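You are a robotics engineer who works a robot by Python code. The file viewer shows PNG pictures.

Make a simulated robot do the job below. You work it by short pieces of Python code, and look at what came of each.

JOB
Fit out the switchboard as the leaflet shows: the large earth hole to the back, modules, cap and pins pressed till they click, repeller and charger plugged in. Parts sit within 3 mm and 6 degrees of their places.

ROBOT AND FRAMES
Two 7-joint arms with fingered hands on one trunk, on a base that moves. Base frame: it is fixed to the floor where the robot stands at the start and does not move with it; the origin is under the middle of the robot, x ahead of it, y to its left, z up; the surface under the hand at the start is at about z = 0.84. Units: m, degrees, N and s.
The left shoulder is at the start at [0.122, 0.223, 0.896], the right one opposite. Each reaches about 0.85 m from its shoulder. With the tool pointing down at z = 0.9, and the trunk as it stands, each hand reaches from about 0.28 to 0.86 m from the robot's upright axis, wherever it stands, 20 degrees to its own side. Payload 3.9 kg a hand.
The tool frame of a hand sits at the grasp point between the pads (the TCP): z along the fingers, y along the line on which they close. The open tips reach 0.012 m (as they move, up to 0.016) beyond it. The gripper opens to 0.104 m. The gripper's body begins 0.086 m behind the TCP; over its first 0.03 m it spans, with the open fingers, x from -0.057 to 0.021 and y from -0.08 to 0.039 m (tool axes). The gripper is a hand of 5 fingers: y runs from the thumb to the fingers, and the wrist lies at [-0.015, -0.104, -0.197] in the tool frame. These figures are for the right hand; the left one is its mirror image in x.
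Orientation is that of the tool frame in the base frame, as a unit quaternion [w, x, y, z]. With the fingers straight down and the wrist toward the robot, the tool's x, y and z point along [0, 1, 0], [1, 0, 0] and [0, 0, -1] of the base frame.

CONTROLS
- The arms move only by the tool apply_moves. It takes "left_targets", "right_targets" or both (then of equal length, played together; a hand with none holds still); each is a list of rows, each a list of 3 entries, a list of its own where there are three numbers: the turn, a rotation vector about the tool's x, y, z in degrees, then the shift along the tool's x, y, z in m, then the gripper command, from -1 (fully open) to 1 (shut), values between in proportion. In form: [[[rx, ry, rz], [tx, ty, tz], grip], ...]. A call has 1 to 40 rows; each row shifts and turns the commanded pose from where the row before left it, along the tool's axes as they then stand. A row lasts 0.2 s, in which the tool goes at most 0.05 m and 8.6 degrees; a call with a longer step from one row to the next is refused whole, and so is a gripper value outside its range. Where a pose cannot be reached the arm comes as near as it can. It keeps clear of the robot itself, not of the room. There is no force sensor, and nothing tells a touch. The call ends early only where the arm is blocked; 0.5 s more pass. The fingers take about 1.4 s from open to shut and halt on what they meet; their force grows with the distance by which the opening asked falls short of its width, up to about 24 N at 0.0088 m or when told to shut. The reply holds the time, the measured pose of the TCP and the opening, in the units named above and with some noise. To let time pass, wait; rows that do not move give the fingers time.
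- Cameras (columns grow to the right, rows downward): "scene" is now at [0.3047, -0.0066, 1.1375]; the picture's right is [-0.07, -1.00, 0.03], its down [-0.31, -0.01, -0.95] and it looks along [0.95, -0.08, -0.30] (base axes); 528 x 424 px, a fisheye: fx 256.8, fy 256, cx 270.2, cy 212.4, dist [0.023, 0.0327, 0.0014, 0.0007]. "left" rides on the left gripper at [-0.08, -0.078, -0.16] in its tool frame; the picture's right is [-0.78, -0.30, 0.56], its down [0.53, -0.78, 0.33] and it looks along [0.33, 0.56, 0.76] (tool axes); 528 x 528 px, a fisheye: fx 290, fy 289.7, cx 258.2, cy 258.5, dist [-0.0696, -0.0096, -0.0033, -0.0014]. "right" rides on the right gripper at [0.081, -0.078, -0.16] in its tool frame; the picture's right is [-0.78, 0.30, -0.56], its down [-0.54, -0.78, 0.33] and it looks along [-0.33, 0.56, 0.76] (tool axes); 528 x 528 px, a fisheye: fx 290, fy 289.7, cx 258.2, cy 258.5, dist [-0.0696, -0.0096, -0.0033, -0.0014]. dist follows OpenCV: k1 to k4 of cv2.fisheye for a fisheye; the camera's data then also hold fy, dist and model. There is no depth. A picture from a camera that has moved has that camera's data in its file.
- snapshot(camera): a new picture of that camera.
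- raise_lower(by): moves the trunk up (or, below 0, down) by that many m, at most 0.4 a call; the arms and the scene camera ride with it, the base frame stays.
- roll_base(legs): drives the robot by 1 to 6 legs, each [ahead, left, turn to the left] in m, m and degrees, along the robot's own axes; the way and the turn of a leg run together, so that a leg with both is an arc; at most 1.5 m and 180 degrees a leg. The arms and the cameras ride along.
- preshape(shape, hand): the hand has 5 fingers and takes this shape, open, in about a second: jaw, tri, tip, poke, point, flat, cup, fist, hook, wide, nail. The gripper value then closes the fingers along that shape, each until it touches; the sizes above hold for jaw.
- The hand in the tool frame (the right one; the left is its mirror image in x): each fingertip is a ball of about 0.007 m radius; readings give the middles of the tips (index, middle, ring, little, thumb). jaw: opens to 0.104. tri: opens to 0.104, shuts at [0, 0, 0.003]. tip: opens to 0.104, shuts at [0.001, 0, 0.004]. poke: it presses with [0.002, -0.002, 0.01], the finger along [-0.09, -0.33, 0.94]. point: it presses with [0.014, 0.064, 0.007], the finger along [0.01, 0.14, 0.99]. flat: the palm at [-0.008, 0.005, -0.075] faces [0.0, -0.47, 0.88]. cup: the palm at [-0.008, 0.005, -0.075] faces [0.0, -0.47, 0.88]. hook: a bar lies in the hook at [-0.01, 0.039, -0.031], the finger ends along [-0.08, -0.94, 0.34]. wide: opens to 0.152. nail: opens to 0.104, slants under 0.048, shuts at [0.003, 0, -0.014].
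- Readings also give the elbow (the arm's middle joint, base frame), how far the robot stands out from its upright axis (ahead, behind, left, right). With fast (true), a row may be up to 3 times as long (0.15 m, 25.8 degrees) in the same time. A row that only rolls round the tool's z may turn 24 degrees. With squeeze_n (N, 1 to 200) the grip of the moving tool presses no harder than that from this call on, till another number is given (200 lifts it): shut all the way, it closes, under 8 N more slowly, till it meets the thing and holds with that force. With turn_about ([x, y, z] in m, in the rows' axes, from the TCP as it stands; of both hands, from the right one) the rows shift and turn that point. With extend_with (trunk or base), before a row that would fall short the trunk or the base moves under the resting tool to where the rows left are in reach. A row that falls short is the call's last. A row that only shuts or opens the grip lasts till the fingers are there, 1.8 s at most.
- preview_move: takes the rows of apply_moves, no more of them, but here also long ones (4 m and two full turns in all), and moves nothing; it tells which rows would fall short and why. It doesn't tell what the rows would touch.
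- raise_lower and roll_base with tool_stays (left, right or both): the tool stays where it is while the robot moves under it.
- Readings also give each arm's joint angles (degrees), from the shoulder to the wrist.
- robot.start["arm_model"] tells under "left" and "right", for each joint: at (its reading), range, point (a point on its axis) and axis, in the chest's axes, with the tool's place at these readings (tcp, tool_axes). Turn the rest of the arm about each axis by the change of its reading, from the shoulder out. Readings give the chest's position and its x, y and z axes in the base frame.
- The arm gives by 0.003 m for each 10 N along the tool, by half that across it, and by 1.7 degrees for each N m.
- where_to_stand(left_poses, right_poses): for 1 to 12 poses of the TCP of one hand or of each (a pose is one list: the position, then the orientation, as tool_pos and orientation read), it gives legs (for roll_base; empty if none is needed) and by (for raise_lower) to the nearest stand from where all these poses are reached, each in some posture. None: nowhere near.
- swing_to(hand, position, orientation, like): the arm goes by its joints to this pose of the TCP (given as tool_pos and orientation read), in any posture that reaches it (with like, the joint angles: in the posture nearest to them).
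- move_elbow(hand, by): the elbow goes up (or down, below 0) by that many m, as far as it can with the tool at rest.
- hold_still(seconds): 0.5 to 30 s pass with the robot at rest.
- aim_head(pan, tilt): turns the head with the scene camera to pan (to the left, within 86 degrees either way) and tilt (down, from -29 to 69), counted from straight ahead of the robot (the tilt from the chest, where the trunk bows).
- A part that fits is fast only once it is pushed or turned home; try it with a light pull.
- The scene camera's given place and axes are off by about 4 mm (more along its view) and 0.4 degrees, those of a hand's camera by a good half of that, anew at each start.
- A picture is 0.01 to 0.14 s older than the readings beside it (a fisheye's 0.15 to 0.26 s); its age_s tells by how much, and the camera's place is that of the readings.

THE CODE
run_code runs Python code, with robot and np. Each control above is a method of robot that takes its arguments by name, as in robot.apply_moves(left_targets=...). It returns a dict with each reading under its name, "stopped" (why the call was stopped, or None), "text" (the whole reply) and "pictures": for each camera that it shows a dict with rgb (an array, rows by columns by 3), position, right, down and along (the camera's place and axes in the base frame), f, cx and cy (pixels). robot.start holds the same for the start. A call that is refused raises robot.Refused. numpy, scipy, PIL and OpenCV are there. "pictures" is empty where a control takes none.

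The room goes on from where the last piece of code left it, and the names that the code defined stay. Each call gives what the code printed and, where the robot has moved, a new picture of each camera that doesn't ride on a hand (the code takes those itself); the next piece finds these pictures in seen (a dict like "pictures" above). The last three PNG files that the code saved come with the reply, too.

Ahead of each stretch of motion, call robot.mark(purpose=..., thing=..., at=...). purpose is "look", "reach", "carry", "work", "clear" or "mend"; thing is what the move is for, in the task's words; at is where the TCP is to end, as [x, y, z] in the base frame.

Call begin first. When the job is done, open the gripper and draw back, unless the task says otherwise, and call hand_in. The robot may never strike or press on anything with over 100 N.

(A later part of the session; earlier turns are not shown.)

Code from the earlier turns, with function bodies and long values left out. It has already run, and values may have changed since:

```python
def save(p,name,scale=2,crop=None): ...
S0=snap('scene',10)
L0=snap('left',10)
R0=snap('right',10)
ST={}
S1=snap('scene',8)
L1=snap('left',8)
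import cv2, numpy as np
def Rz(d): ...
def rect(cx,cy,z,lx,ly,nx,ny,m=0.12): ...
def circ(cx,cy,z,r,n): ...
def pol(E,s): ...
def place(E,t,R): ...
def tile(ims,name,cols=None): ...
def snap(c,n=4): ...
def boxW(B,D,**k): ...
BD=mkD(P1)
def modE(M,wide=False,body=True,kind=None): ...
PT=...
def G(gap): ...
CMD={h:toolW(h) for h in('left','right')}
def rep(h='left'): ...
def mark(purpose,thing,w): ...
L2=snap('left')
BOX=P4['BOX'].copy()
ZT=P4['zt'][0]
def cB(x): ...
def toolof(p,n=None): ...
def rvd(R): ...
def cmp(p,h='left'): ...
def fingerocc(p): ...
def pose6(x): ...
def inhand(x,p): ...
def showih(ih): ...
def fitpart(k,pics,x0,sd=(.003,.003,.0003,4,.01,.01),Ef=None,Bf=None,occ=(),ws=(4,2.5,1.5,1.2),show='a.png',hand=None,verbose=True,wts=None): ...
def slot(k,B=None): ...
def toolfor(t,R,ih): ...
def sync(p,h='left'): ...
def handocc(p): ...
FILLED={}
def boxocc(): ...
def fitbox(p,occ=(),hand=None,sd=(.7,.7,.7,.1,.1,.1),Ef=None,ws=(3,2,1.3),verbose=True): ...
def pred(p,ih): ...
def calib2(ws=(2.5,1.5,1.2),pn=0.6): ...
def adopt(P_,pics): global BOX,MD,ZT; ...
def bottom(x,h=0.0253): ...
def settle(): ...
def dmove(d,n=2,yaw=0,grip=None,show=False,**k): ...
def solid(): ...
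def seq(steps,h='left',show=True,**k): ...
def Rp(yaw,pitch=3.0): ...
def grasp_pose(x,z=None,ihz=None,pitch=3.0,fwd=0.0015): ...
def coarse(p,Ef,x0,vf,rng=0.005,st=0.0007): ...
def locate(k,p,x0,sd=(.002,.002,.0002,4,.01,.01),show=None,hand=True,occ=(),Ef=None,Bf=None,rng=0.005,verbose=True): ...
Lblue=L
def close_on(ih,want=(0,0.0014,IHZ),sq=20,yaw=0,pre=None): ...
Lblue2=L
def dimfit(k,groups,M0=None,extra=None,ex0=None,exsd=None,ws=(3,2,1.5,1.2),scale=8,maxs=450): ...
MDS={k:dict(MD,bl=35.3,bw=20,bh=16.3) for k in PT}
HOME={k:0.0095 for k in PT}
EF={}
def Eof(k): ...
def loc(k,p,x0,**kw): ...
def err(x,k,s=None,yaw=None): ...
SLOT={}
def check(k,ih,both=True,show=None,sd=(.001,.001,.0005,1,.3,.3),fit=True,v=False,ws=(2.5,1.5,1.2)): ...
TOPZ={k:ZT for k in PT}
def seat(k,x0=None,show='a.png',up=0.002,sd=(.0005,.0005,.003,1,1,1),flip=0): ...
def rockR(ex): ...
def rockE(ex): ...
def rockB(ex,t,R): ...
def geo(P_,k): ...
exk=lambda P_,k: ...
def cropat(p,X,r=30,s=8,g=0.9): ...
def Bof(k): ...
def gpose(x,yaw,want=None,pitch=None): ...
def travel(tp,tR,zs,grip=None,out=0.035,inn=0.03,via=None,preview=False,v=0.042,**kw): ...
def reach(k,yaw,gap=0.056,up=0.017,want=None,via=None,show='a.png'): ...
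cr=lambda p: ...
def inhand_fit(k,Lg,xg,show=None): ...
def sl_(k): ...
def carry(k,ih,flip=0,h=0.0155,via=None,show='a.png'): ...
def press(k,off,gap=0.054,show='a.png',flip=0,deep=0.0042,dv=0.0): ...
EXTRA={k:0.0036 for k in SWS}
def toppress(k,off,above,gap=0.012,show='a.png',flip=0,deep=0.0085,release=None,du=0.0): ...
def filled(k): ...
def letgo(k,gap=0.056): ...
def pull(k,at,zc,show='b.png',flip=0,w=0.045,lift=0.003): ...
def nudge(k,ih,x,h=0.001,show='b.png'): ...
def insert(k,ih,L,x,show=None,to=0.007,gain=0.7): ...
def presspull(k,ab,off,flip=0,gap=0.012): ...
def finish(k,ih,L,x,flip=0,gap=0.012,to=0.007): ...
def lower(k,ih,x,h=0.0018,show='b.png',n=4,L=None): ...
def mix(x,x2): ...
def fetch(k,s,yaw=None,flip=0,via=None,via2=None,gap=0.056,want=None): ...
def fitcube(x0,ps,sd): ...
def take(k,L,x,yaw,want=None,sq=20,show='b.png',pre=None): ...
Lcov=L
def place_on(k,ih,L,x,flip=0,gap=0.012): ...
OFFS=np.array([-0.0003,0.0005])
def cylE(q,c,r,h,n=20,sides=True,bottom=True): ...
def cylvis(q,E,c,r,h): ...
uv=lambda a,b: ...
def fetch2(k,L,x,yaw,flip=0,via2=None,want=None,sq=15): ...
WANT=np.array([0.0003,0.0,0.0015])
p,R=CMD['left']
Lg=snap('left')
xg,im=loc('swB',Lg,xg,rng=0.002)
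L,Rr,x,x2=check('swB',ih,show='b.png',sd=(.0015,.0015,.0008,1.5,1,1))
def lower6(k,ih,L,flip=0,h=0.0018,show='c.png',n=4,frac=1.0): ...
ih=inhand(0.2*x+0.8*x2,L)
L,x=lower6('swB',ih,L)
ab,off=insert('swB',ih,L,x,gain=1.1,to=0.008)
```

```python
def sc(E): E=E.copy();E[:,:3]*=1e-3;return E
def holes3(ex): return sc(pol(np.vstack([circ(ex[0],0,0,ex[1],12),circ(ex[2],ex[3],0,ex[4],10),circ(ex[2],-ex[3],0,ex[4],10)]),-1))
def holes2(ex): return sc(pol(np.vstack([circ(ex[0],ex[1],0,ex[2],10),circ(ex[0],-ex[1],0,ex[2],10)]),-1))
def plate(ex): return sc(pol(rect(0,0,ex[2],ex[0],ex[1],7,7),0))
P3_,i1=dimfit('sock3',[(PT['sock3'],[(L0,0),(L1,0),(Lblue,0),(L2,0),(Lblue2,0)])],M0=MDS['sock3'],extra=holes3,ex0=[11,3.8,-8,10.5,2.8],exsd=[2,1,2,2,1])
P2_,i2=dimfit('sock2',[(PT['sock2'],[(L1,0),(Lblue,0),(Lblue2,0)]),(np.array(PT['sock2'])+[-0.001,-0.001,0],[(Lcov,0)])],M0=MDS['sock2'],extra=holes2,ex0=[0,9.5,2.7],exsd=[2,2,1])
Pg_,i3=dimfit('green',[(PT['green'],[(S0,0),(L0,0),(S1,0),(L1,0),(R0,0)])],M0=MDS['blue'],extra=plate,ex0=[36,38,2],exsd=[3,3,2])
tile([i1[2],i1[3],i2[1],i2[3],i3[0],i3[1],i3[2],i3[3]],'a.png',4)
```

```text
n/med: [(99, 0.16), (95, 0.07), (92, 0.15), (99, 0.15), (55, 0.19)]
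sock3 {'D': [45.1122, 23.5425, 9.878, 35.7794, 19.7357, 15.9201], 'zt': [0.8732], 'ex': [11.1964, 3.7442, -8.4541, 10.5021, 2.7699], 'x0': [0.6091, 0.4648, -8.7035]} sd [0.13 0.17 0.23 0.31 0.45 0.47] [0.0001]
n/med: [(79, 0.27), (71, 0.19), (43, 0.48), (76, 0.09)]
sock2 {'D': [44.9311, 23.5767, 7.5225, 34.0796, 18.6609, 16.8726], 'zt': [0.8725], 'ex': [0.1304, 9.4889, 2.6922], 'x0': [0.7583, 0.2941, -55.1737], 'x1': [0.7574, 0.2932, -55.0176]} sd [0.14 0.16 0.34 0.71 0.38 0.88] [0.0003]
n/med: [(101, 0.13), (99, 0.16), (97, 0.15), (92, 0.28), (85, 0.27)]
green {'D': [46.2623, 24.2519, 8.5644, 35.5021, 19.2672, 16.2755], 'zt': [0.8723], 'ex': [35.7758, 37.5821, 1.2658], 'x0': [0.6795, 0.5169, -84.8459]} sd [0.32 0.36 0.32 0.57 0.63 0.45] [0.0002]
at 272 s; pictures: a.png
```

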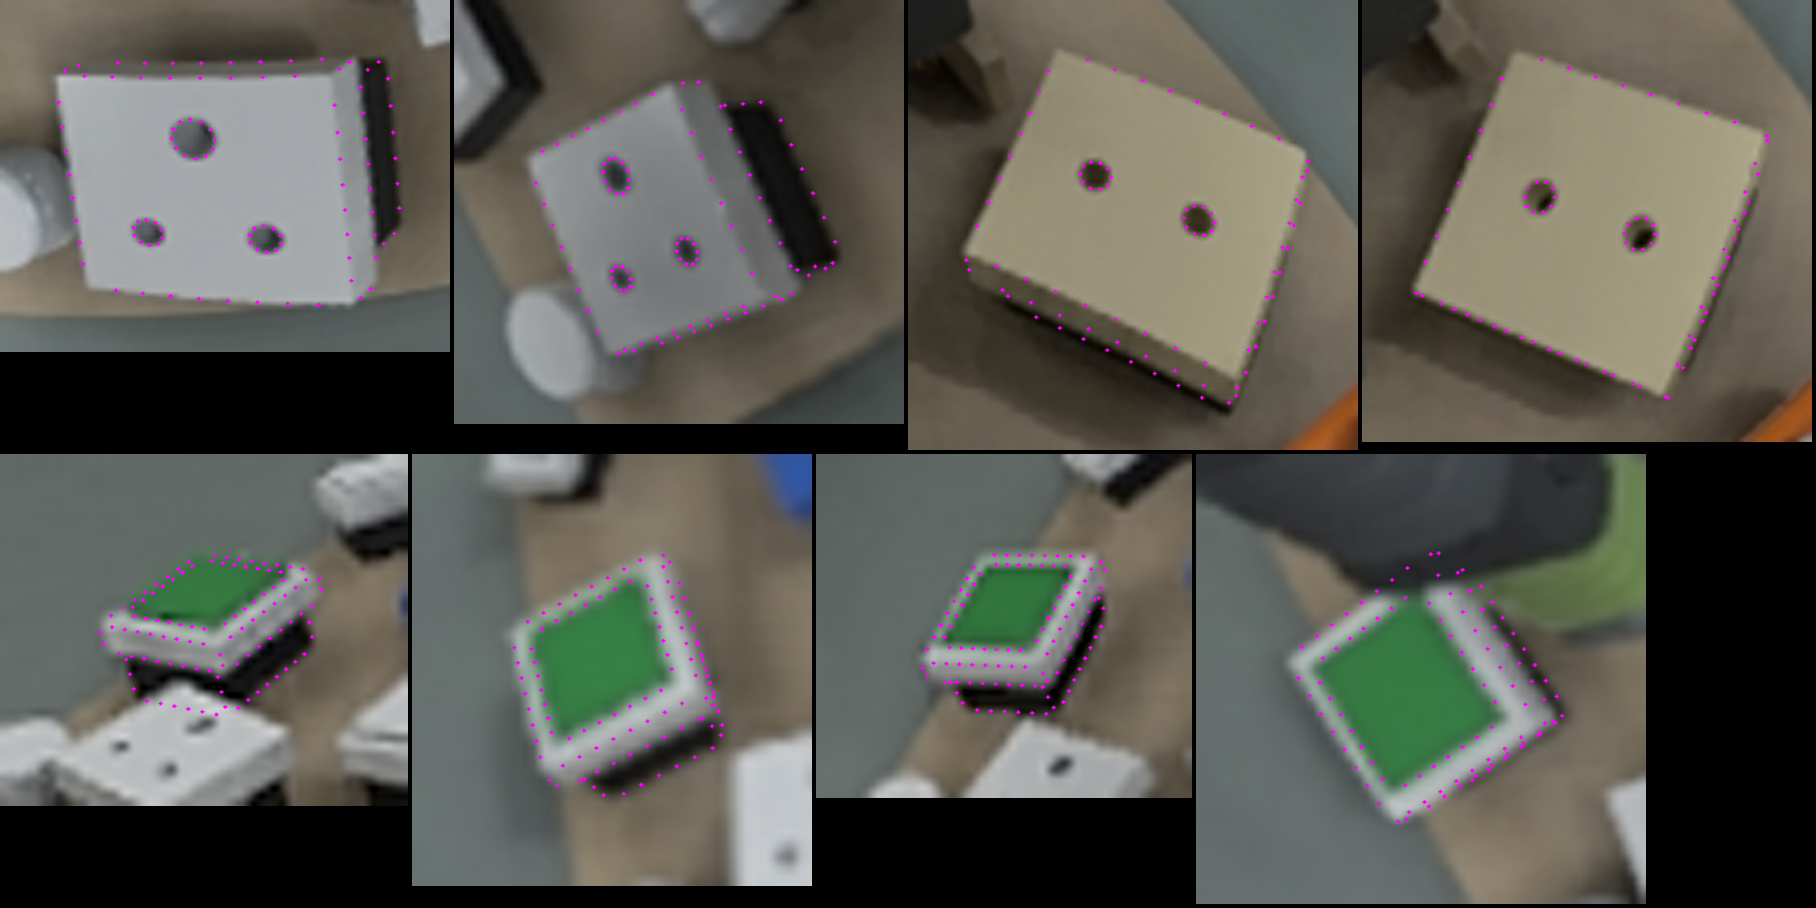

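```python
EX3=P3_['ex'].copy();EX2=np.array([0,9.5,2.7]);EXG=np.array([35.8,37.6,1.6])
PT['sock3']=list(P3_['x0']);PT['sock2']=list(P2_['x0']);PT['green']=list(Pg_['x0'])
MDS['green']=dict(MDS['swA']);TOPZ.update(sock3=ZT+0.0003,sock2=ZT+0.0003)
EF['sock3']=lambda:np.vstack([modE(MDS['sock3'],True),holes3(EX3)])
EF['sock2']=lambda:np.vstack([modE(MDS['sock2'],True),holes2(EX2)])
EF['green']=lambda:np.vstack([modE(MDS['green'],True),plate(EXG)])
def fetch2(k,L,x,yaw,flip=0,via2=None,want=None,sq=20):
    Lg,xg,ih=take(k,L,x,yaw,show=None,want=want,sq=sq);ih=inhand_fit(k,Lg,xg,show='a.png')
    assert abs(ih[0][0]-(WANT if want is None else want)[0])<0.004 and -0.0015<ih[0][2]<0.0032 and ST['left_finger_gap']>0.03,ih[0]
    L,x,x2=carry(k,ih,flip,via=via2,show='b.png');ih=inhand(mix(x,x2),L)
    L,x=lower6(k,ih,L,flip);return ih,L,x
letgo('swB');OFFS=np.array([-0.0005,0.0002]);WANT=np.array([0.0003,0,0.001])
ih,L,x=fetch('sock3','sock3')
```

```text
t 273.5 left at [ 0.5793 -0.0106  0.8931] yaw 0.4 | off cmd mm [-2.2 -0.4 -2.2] deg [ 0.37 -0.23  0.12] gap 0.0556
t 277.8 left at [0.608  0.4636 0.89  ] yaw -8.5 | off cmd mm [-1.1 -0.9 -1.2] deg [0.17 0.   0.22] gap 0.0557
  cam-derived tool [0.6087 0.4634 0.8895] off cmd mm [-0.41 -1.15 -1.74] deg [ 0.13 -0.01  0.16]
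n/med: [(84, 0.11)]
sock3 fit [ 0.6098  0.4642  0.8732 -8.7866  0.     -0.0002] sd [0.0001 0.0001 0.0002 0.2477 0.01   0.01  ]
  moved from the earlier fit by [ 0.7 -0.7] -0.1
t 281.1 left at [0.61   0.4632 0.8751] yaw -8.9 | off cmd mm [ 0.5 -1.1  0.5] deg [ 0.25 -0.08  0.04] gap 0.0362
n/med: [(62, 0.14)]
sock3 fit [ 0.6082  0.4652  0.8732 -8.1688  0.     -0.0002] sd [0.0001 0.0001 0.0002 0.2604 0.01   0.01  ]
  in hand mm [ 2.49 -1.29  0.97] rot deg [-1.51 -0.17 -0.78]
n/med: [(62, 0.13)]
sock3 fit [ 0.6082  0.4652  0.8732 -8.1697  0.009   0.0118] sd [0.0002 0.0001 0.0003 0.2658 0.3925 0.4711]
  in hand mm [ 2.51 -1.26  1.01] rot deg [-1.49 -0.17 -0.78]
t 284.9 left at [0.5809 0.1034 0.9194] yaw -1.0 | off cmd mm [-1.5  3.8 -2.4] deg [ 0.28  0.04 -0.23] gap 0.0362
  cam-derived tool [0.5813 0.103  0.9201] off cmd mm [-1.1  3.4 -1.7] deg [ 0.23 -0.01 -0.19]
  sock3 bottom off slot mm [-1.09  3.51 13.81] yaw -0.19 tilt 0.23 -0.01 | above home 29.81
  sock3 bottom off slot mm [-1.29  3.94 14.16] yaw -1.36 tilt -0.60 0.07 | above home 30.16
  cam-derived tool [0.5816 0.0999 0.9089] off cmd mm [-1.58  1.61 -0.2 ] deg [0.08 0.18 0.05]
  sock3 bottom off slot mm [-1.03  0.54  2.79] yaw 0.24 tilt -0.15 0.19 | above home 18.79
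  sock3 bottom off slot mm [-1.    0.3   2.93] yaw 0.41 tilt -0.04 0.12 | above home 18.93
at 287 s; pictures: scene, a.png, b.png, c.png
```

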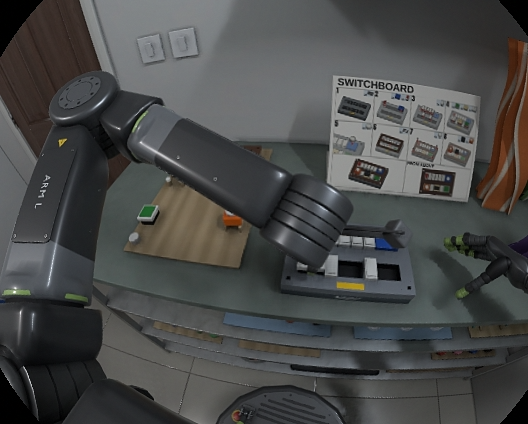

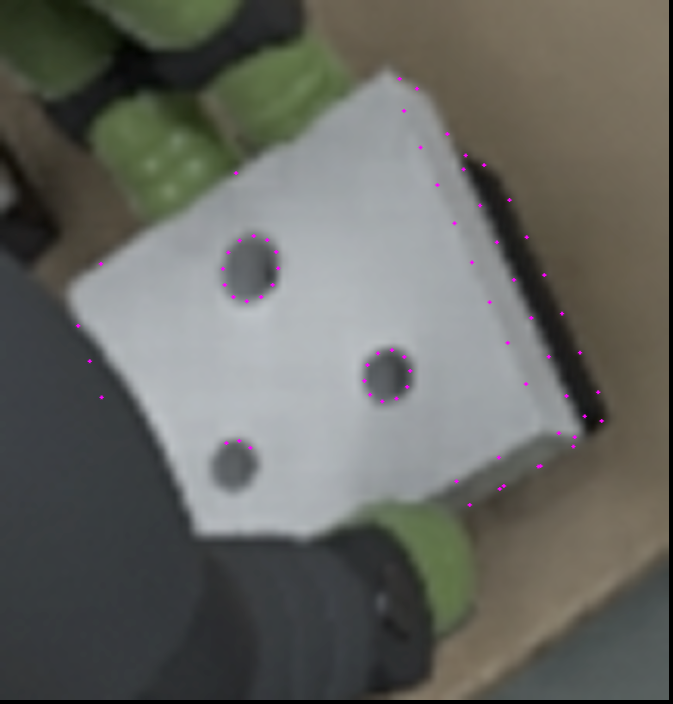

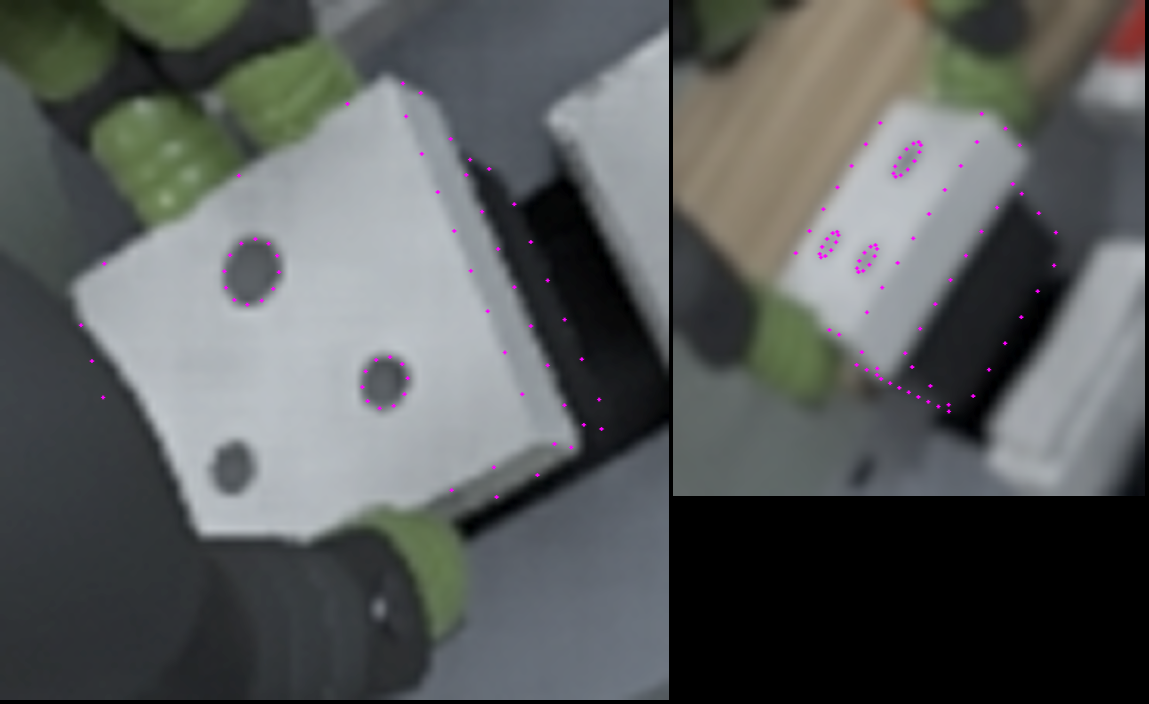

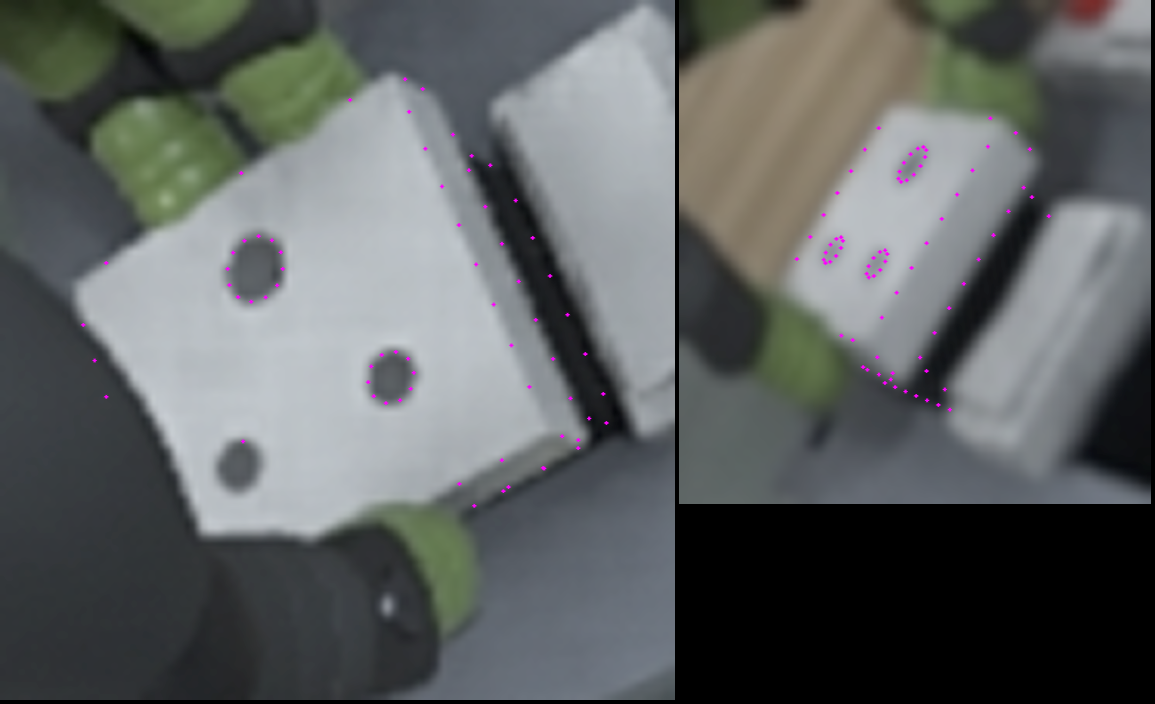

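```python
ab,off=insert('sock3',ih,L,x,gain=0.45,to=0.008)
res=presspull('sock3',ab,off,gap=0.016)
```

```text
sock3 bottom off slot mm [-1.02  0.42  2.86] yaw 0.33 tilt -0.10 0.16 | above home 18.86
  cam-derived tool [0.5823 0.0998 0.8976] off cmd mm [-1.29  1.78 -0.59] deg [0.11 0.25 0.1 ]
  sock3 bottom off slot mm [-0.32  0.53 -8.45] yaw 0.29 tilt -0.12 0.26 | above home 7.55
  sock3 bottom off slot mm [-0.05  0.2  -8.67] yaw -0.43 tilt -0.81 0.32 | above home 7.33
t 294.0 left at [0.5813 0.1011 0.9014] yaw 0.1 | off cmd mm [-0.5  0.1  7.6] deg [-0.24 -0.39  0.15] gap 0.0162
  cam-derived tool [0.5821 0.101  0.902 ] off cmd mm [0.33 0.01 8.2 ] deg [-0.21 -0.42  0.28]
  sock3 bottom off slot mm [  0.12   0.32 -15.92] yaw 0.27 tilt 0.47 -0.40 | above home 0.08
  press stop minus expected mm: -1.1
t 297.3 left at [0.5814 0.0996 0.8929] yaw 0.1 | off cmd mm [-0.4 -1.4  0.5] deg [ 0.06 -0.19  0.07] gap 0.0438
t 298.6 left at [0.5818 0.0989 0.894 ] yaw -0.0 | off cmd mm [ 0.  -2.1 -1.3] deg [ 0.08  0.23 -0.02] gap 0.0426
  cam-derived tool [0.5816 0.1002 0.8943] off cmd mm [-0.21 -0.81 -1.03] deg [0.2  0.18 0.08]
  sock3 bottom off slot mm [ -0.05   0.17 -15.43] yaw 0.00 tilt 0.47 -0.10 | above home 0.57
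  in hand mm [ 1.92 -0.4   4.44] rot deg [-1.75 -0.07  0.07]
at 299 s; pictures: scene, a.png, b.png
```

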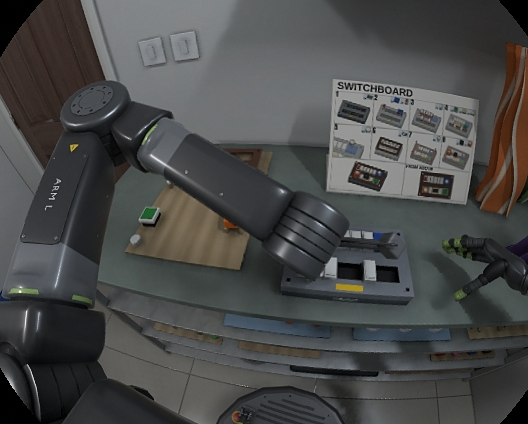

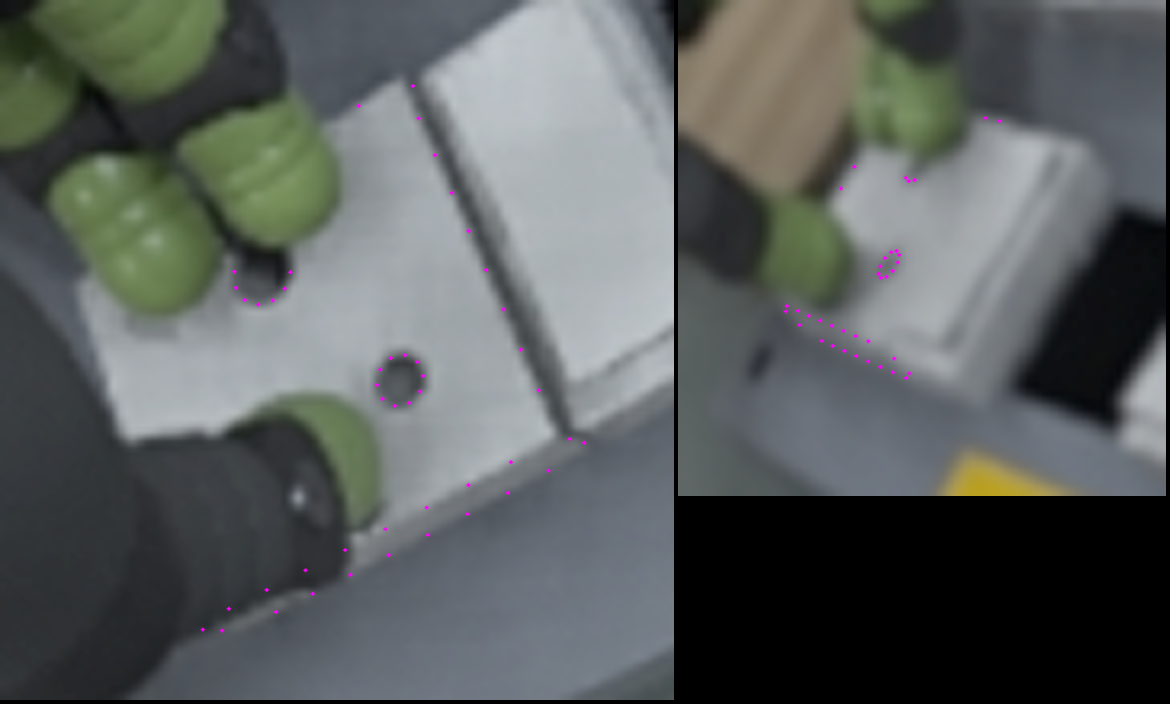

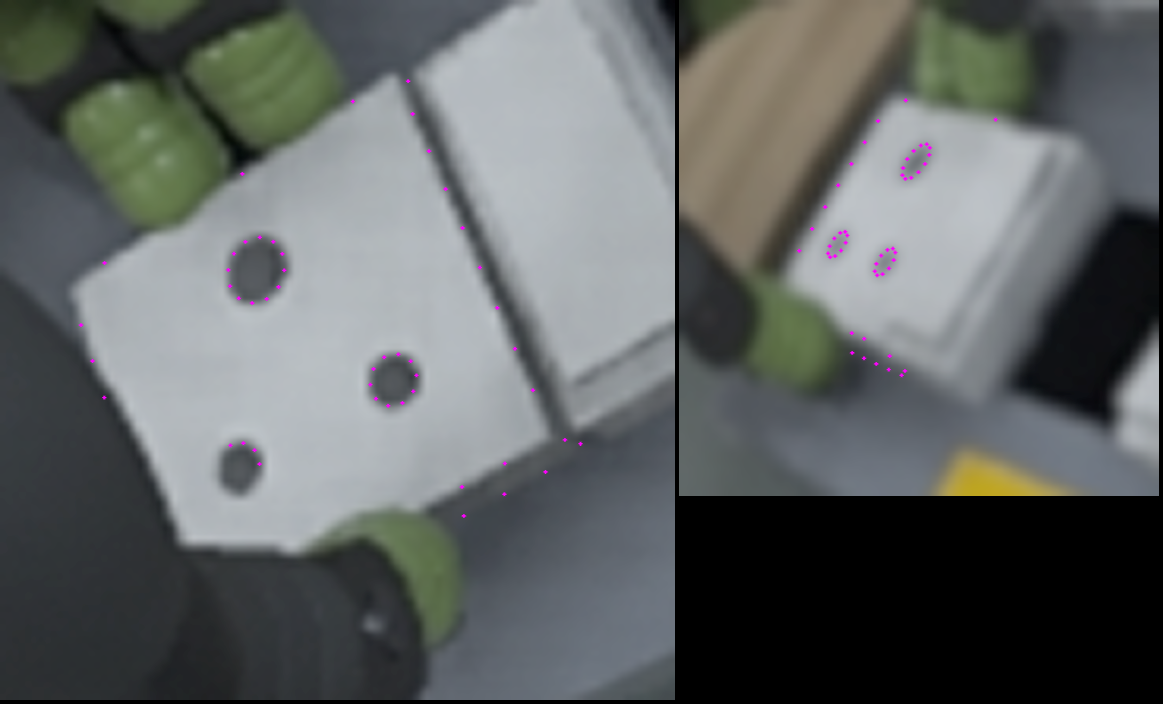

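```python
letgo('sock3');OFFS=np.array([-0.0007,0.0003])
ih,L,x=fetch('sock2','sock2')
```

```text
t 300.2 left at [0.5809 0.0997 0.8943] yaw -0.0 | off cmd mm [-0.9 -1.3 -1. ] deg [ 0.08  0.23 -0.02] gap 0.0552
t 302.8 left at [0.7575 0.2917 0.8884] yaw -55.0 | off cmd mm [-0.6 -2.1 -2.8] deg [ 0.17 -0.07  0.12] gap 0.0552
  cam-derived tool [0.7572 0.2923 0.889 ] off cmd mm [-0.85 -1.6  -2.26] deg [ 0.19 -0.15  0.13]
n/med: [(67, 0.17)]
sock2 fit [  0.7581   0.2942   0.8731 -55.4331   0.0002   0.    ] sd [0.0001 0.0001 0.0002 0.336  0.01   0.01  ]
  moved from the earlier fit by [-0.2  0.1] -0.3
t 306.1 left at [0.757  0.2933 0.8733] yaw -55.6 | off cmd mm [-0.9 -1.3 -1.4] deg [ 0.07 -0.11 -0.05] gap 0.0366
n/med: [(59, 0.18)]
sock2 fit [  0.7573   0.294    0.873  -54.775    0.0003   0.0001] sd [0.0001 0.0001 0.0002 0.3274 0.01   0.01  ]
  in hand mm [ 0.81 -1.05  0.23] rot deg [-1.64 -0.07 -0.83]
n/med: [(58, 0.16)]
sock2 fit [  0.7574   0.2939   0.8729 -54.7666   0.2627   0.2534] sd [0.0002 0.0001 0.0003 0.333  0.4631 0.4142]
  in hand mm [ 0.87 -0.95  0.4 ] rot deg [-1.28 -0.13 -0.84]
t 309.0 left at [0.5808 0.0241 0.9179] yaw -1.0 | off cmd mm [-1.3 -2.2 -3.3] deg [ 0.29 -0.16 -0.17] gap 0.0366
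  cam-derived tool [0.5805 0.0246 0.9178] off cmd mm [-1.56 -1.67 -3.35] deg [ 0.11 -0.15 -0.09]
  sock2 bottom off slot mm [-1.49 -1.61 12.15] yaw -0.09 tilt 0.11 -0.15 | above home 28.15
  sock2 bottom off slot mm [-1.89 -2.25 12.72] yaw -0.53 tilt 0.03 -0.27 | above home 28.72
  cam-derived tool [0.5827 0.0263 0.9066] off cmd mm [-0.52 -0.45 -2.59] deg [ 0.21 -0.3   0.1 ]
  sock2 bottom off slot mm [ 0.47 -0.22  1.23] yaw 0.19 tilt 0.10 -0.16 | above home 17.23
  sock2 bottom off slot mm [ 0.32 -0.56  1.48] yaw 0.02 tilt 0.05 -0.26 | above home 17.48
at 311 s; pictures: scene, a.png, b.png, c.png
```

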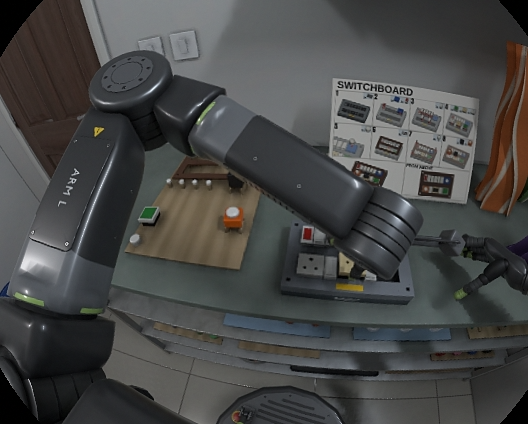

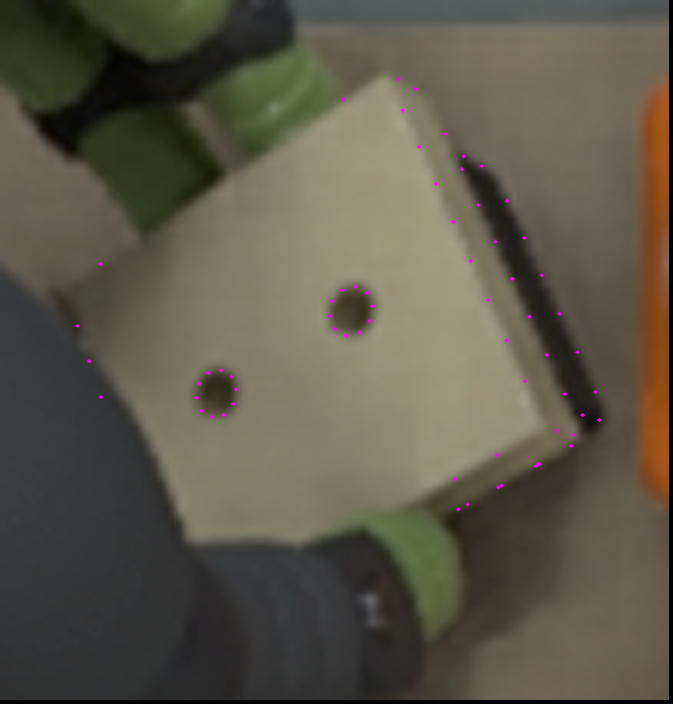

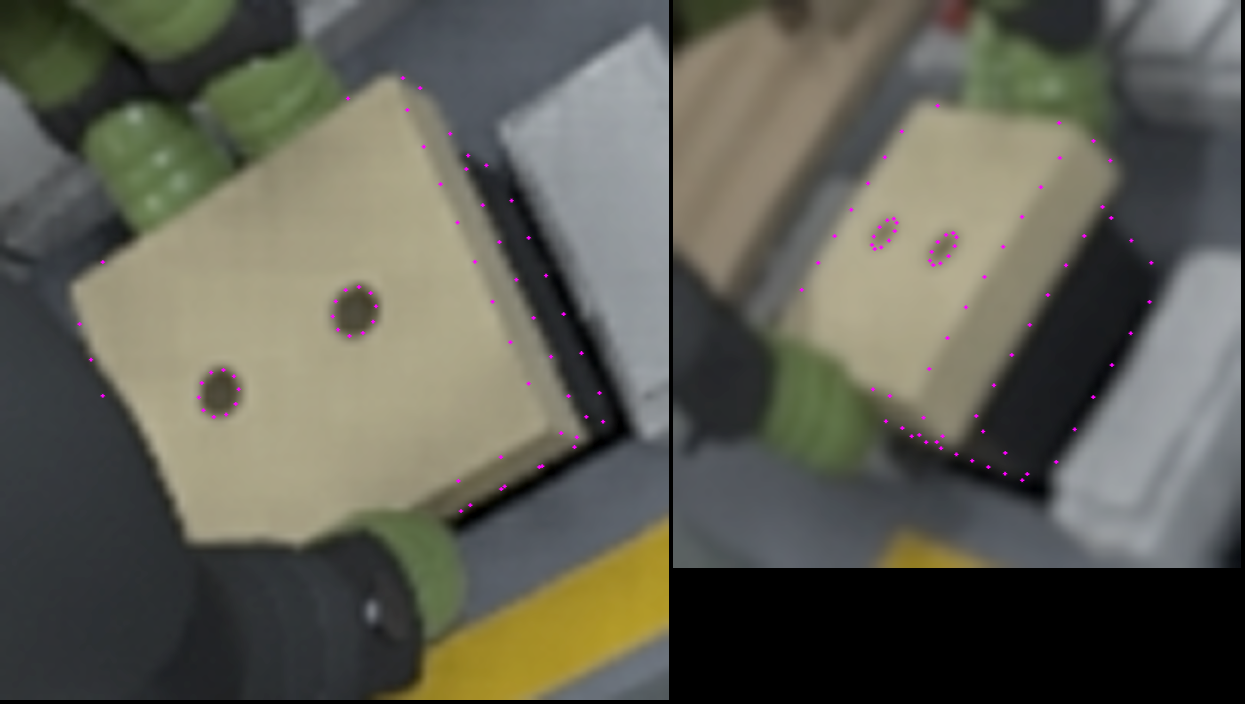

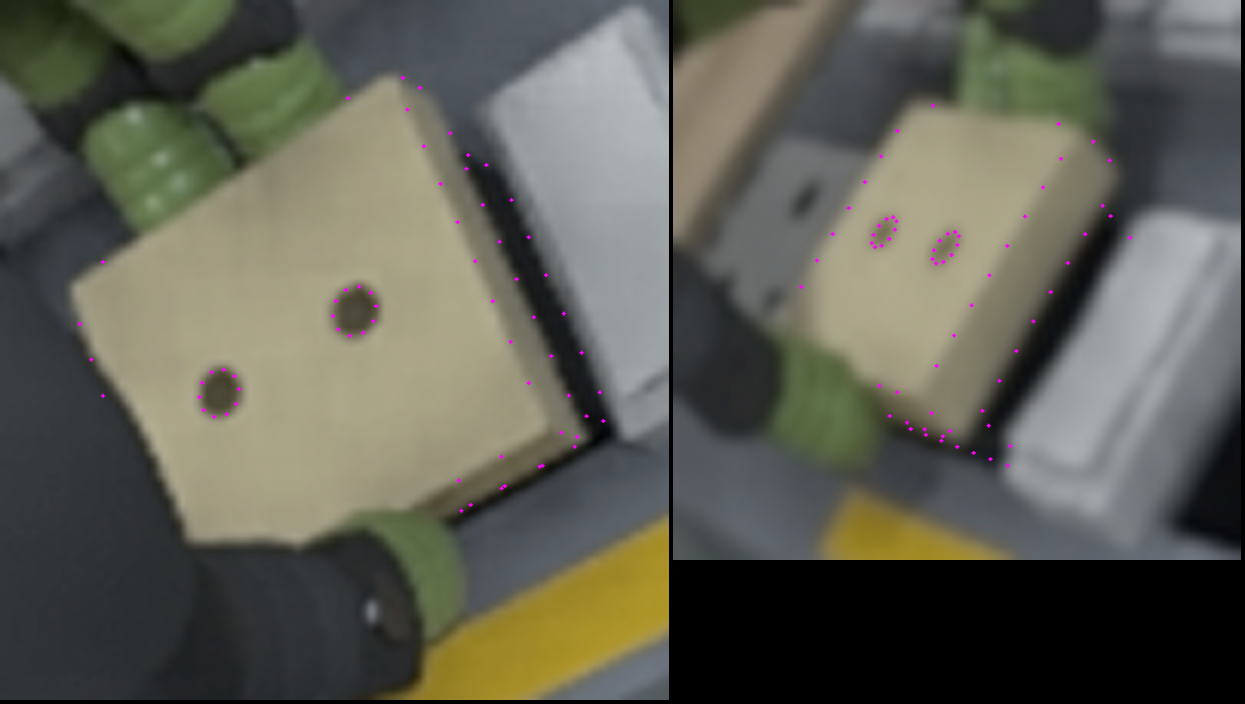

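```python
ab,off=insert('sock2',ih,L,x,gain=0.8,to=0.008)
res=presspull('sock2',ab,off,gap=0.016)
```

```text
sock2 bottom off slot mm [ 0.39 -0.39  1.35] yaw 0.10 tilt 0.08 -0.21 | above home 17.35
  cam-derived tool [0.5826 0.0277 0.8978] off cmd mm [-0.32  0.64 -2.06] deg [ 0.17 -0.34  0.05]
  sock2 bottom off slot mm [ 0.37  1.16 -7.6 ] yaw 0.14 tilt 0.05 -0.20 | above home 8.40
  sock2 bottom off slot mm [ 0.02  0.55 -7.08] yaw 0.01 tilt -0.17 -0.18 | above home 8.92
t 317.7 left at [0.5812 0.0264 0.9011] yaw -0.3 | off cmd mm [-0.1 -0.2  7.3] deg [-0.07 -0.75  0.19] gap 0.0196
  cam-derived tool [0.5814 0.0265 0.9017] off cmd mm [ 0.13 -0.03  7.94] deg [-0.13 -0.78  0.25]
  sock2 bottom off slot mm [  0.14   0.1  -15.89] yaw -0.12 tilt 0.19 -0.38 | above home 0.11
  press stop minus expected mm: -1.4
t 321.0 left at [0.5806 0.0257 0.8926] yaw -0.3 | off cmd mm [-0.7 -0.9  0.2] deg [-0.05 -0.34  0.19] gap 0.0424
t 322.2 left at [0.5799 0.0261 0.8934] yaw -0.4 | off cmd mm [-1.4 -0.4 -1.9] deg [ 0.   -0.08  0.1 ] gap 0.0421
  cam-derived tool [0.5804 0.0268 0.8929] off cmd mm [-0.85  0.26 -2.36] deg [-0.05  0.01  0.05]
  sock2 bottom off slot mm [ -0.15  -0.18 -16.03] yaw -0.22 tilt -0.32 0.35 | above home -0.03
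  in hand mm [0.32 0.79 3.64] rot deg [-1.15 -0.32 -0.27]
at 322 s; pictures: scene, a.png, b.png
```

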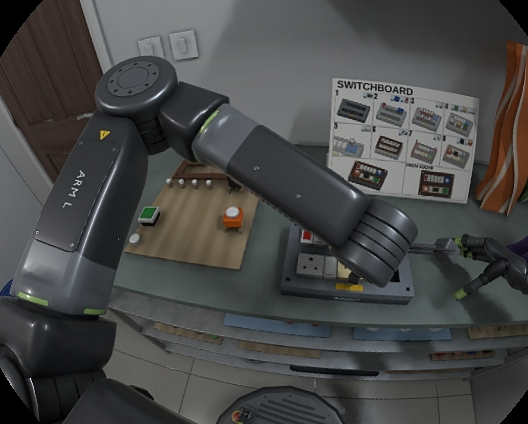

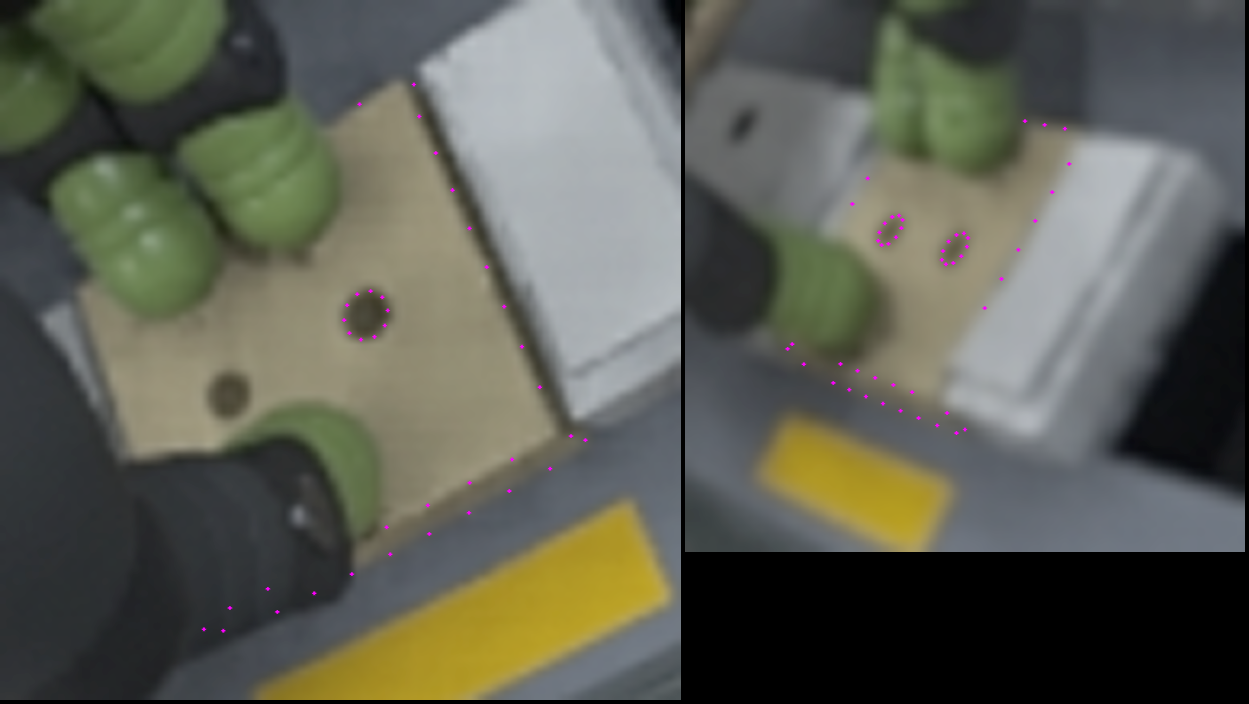

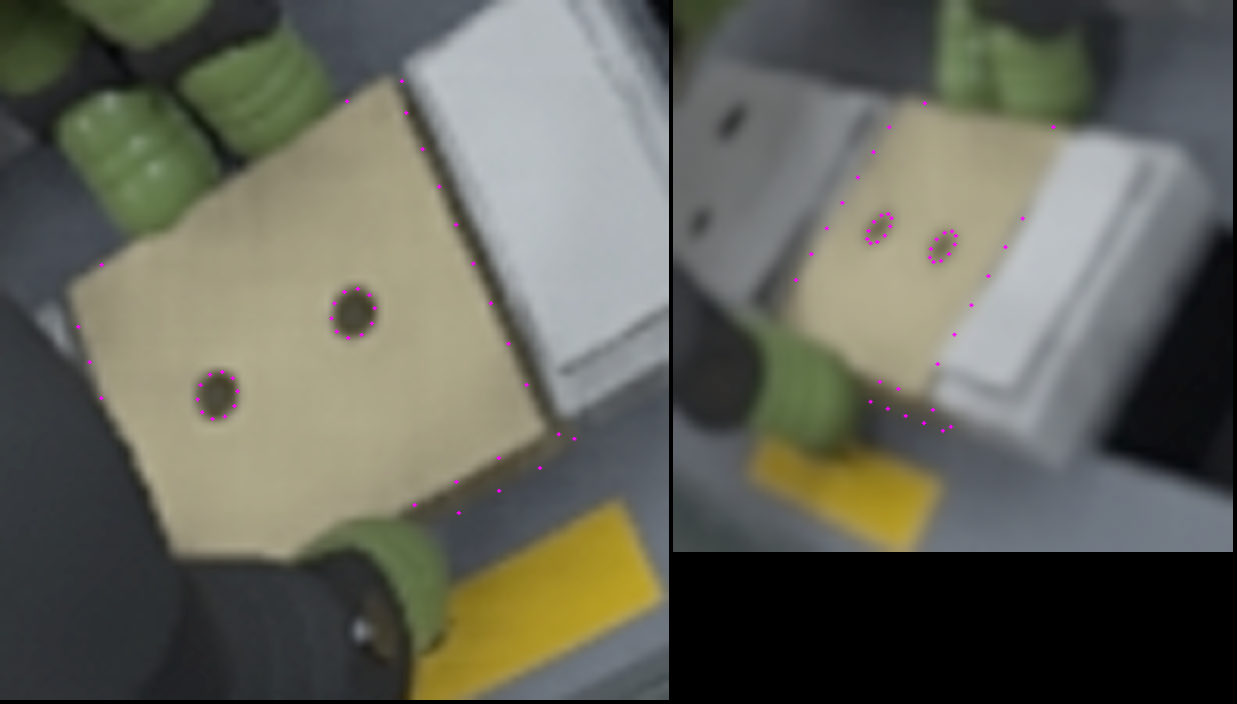

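```python
letgo('sock2');CMD['left']=(CMD['left'][0]+[-0.0005,0,-0.0007],CMD['left'][1]);OFFS=np.array([-0.0002,-0.0002]);SLOT['green']='green'
L,x=reach('green',PT['green'][2],up=0.02,show=None)
Pg2,ig=dimfit('green',[(PT['green'],[(S0,0),(L0,0)]),([x[0],x[1],x[3]],[(L,0)])],M0=MDS['green'],extra=plate,ex0=list(EXG),exsd=[2,2,1.5],maxs=700)
tile([ig[2]],'a.png');save(L,'b.png',2);LG=L;xG=x
```

```text
t 323.8 left at [0.5797 0.0275 0.893 ] yaw -0.5 | off cmd mm [-1.6  1.  -2.3] deg [0.14 0.1  0.03] gap 0.0548
t 328.2 left at [0.6796 0.5153 0.8943] yaw -84.7 | off cmd mm [ 0.4 -1.6  0.4] deg [-0.01  0.02  0.13] gap 0.0551
  cam-derived tool [0.6791 0.517  0.8949] off cmd mm [-0.12  0.13  0.94] deg [0.1  0.16 0.11]
n/med: [(74, 0.27)]
green fit [  0.679    0.5171   0.873  -84.8745   0.      -0.0003] sd [0.0001 0.0001 0.0002 0.33   0.01   0.01  ]
  moved from the earlier fit by [-0.5  0.2] -0.0
n/med: [(99, 0.17), (100, 0.28), (81, 0.09)]
green {'D': [44.8105, 23.6518, 8.9516, 34.7631, 20.6481, 15.5933], 'zt': [0.8719], 'ex': [36.5511, 38.5745, 1.8324], 'x0': [0.6798, 0.5174, -83.9921], 'x1': [0.6795, 0.5166, -84.8581]} sd [0.22 0.23 0.32 0.59 0.43 0.52] [0.0003]
at 329 s; pictures: scene, a.png, b.png
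```

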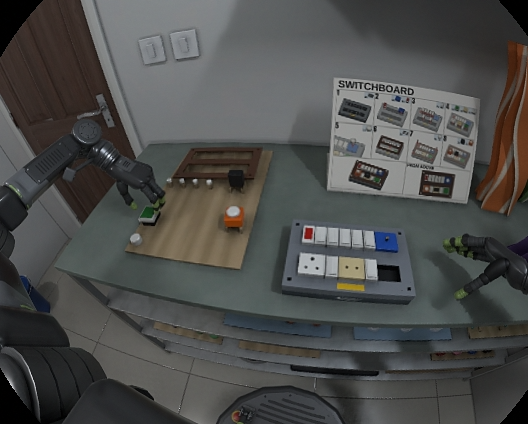

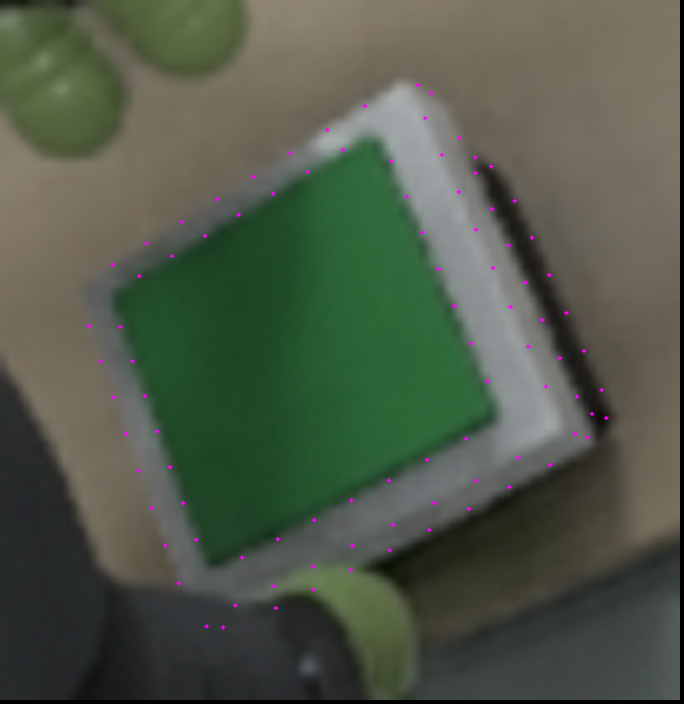

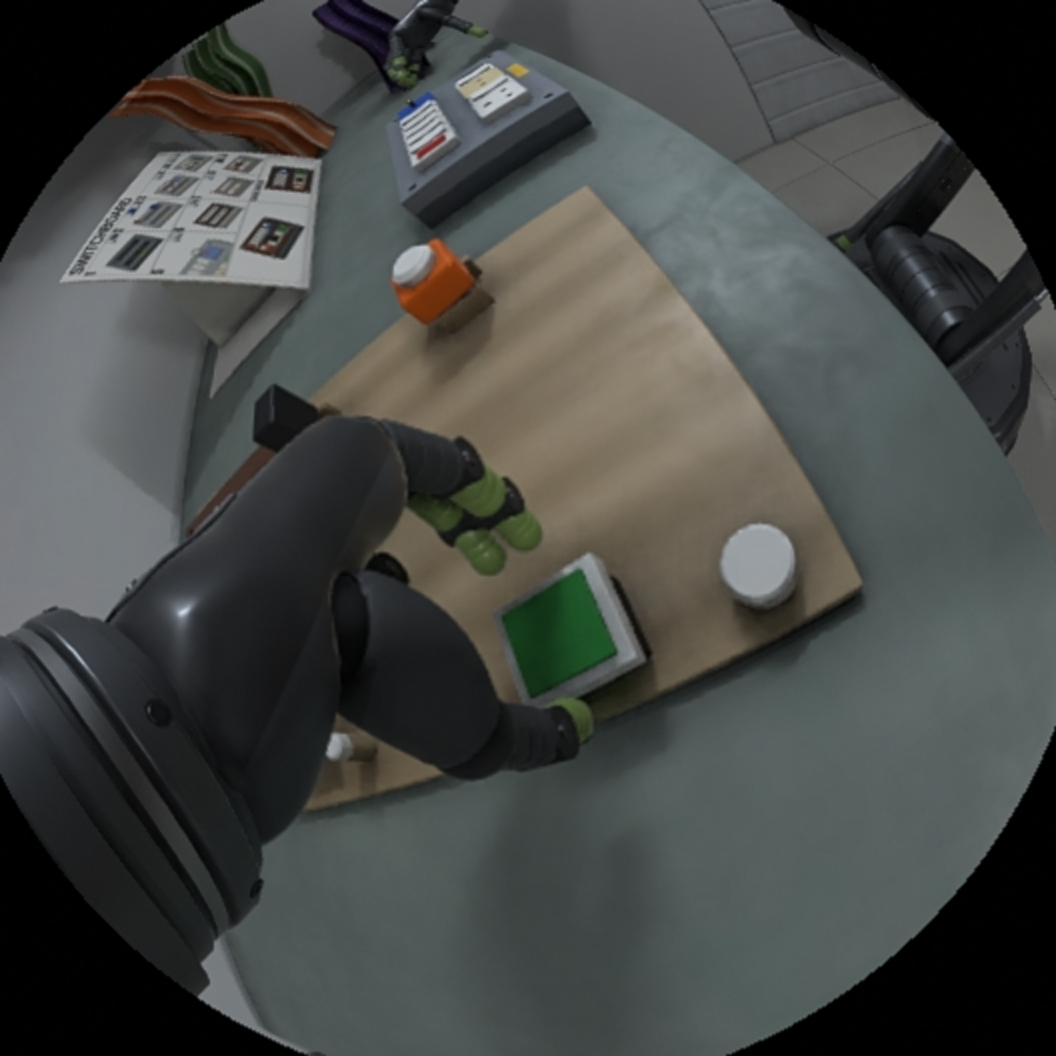

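```python
EXG=np.array([36.3,38.3,1.9]);EXTRA['green']=0.0019
def refE():
    Es=[boxW(BOX,BD,skip=FILLED)];Rb=Rz(BOX[3])
    at=lambda s,h:slot(s)+[0,0,h]
    Es.append(place(sc(pol(rect(0,0,1.26,29.9,15.5,6,3),0)),at('ind',0.0095),Rb))
    Es.append(place(modE(MDS['blue'],True,body=False),at('blue',0.0095),Rb))
    if 'sock3' in FILLED: Es.append(place(holes3(EX3),at('sock3',0.01),Rb))
    if 'sock2' in FILLED: Es.append(place(holes2(EX2),at('sock2',0.01),Rb))
    if 'green' in FILLED: Es.append(place(plate(EXG),at('green',0.0095),Rb))
    return np.vstack(Es)
_fitbox=fitbox
def fitbox(p,occ=(),hand=None,**k): return _fitbox(p,occ,hand,Ef=k.pop('Ef',refE),**k)
x,_=loc('green',LG,xG,rng=0.001)
ih,L,x=fetch2('green',LG,x,x[3])
```

```text
n/med: [(74, 0.12)]
green fit [  0.679    0.5171   0.873  -84.8969   0.0002  -0.0005] sd [0.0001 0.0001 0.0002 0.3023 0.01   0.01  ]
t 331.5 left at [0.6791 0.5171 0.8721] yaw -84.7 | off cmd mm [ 0.7  0.2 -1.2] deg [-0.01  0.02  0.29] gap 0.0365
n/med: [(58, 0.12)]
green fit [  0.6786   0.5193   0.873  -84.2797   0.0002  -0.0008] sd [0.0001 0.0001 0.0002 0.277  0.01   0.01  ]
  in hand mm [ 0.72 -1.27 -0.73] rot deg [-1.52  0.09 -0.53]
n/med: [(58, 0.08)]
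green fit [  0.6787   0.5193   0.873  -84.1968   0.2211  -0.5282] sd [0.0001 0.0001 0.0003 0.2799 0.4408 0.3362]
  in hand mm [ 0.73 -1.26 -0.76] rot deg [-1.35  0.64 -0.62]
t 336.6 left at [ 0.5818 -0.0491  0.9182] yaw -1.0 | off cmd mm [-0.6 -0.5 -1.3] deg [ 0.23 -0.18 -0.39] gap 0.0365
  cam-derived tool [ 0.583  -0.0485  0.918 ] off cmd mm [ 0.63  0.11 -1.47] deg [ 0.18  0.05 -0.37]
  green bottom off slot mm [ 0.61  0.19 14.04] yaw -0.37 tilt 0.18 0.05 | above home 30.04
  green bottom off slot mm [ 0.75  0.95 13.96] yaw -0.71 tilt 0.80 -0.04 | above home 29.96
  cam-derived tool [ 0.5828 -0.0482  0.9056] off cmd mm [ 0.5   0.53 -1.37] deg [ 0.3  -0.02 -0.39]
  green bottom off slot mm [0.52 0.7  1.52] yaw -0.02 tilt 0.11 -0.07 | above home 17.52
  green bottom off slot mm [0.45 0.61 1.34] yaw -1.04 tilt 0.22 0.02 | above home 17.34
at 339 s; pictures: scene, a.png, b.png, c.png
```

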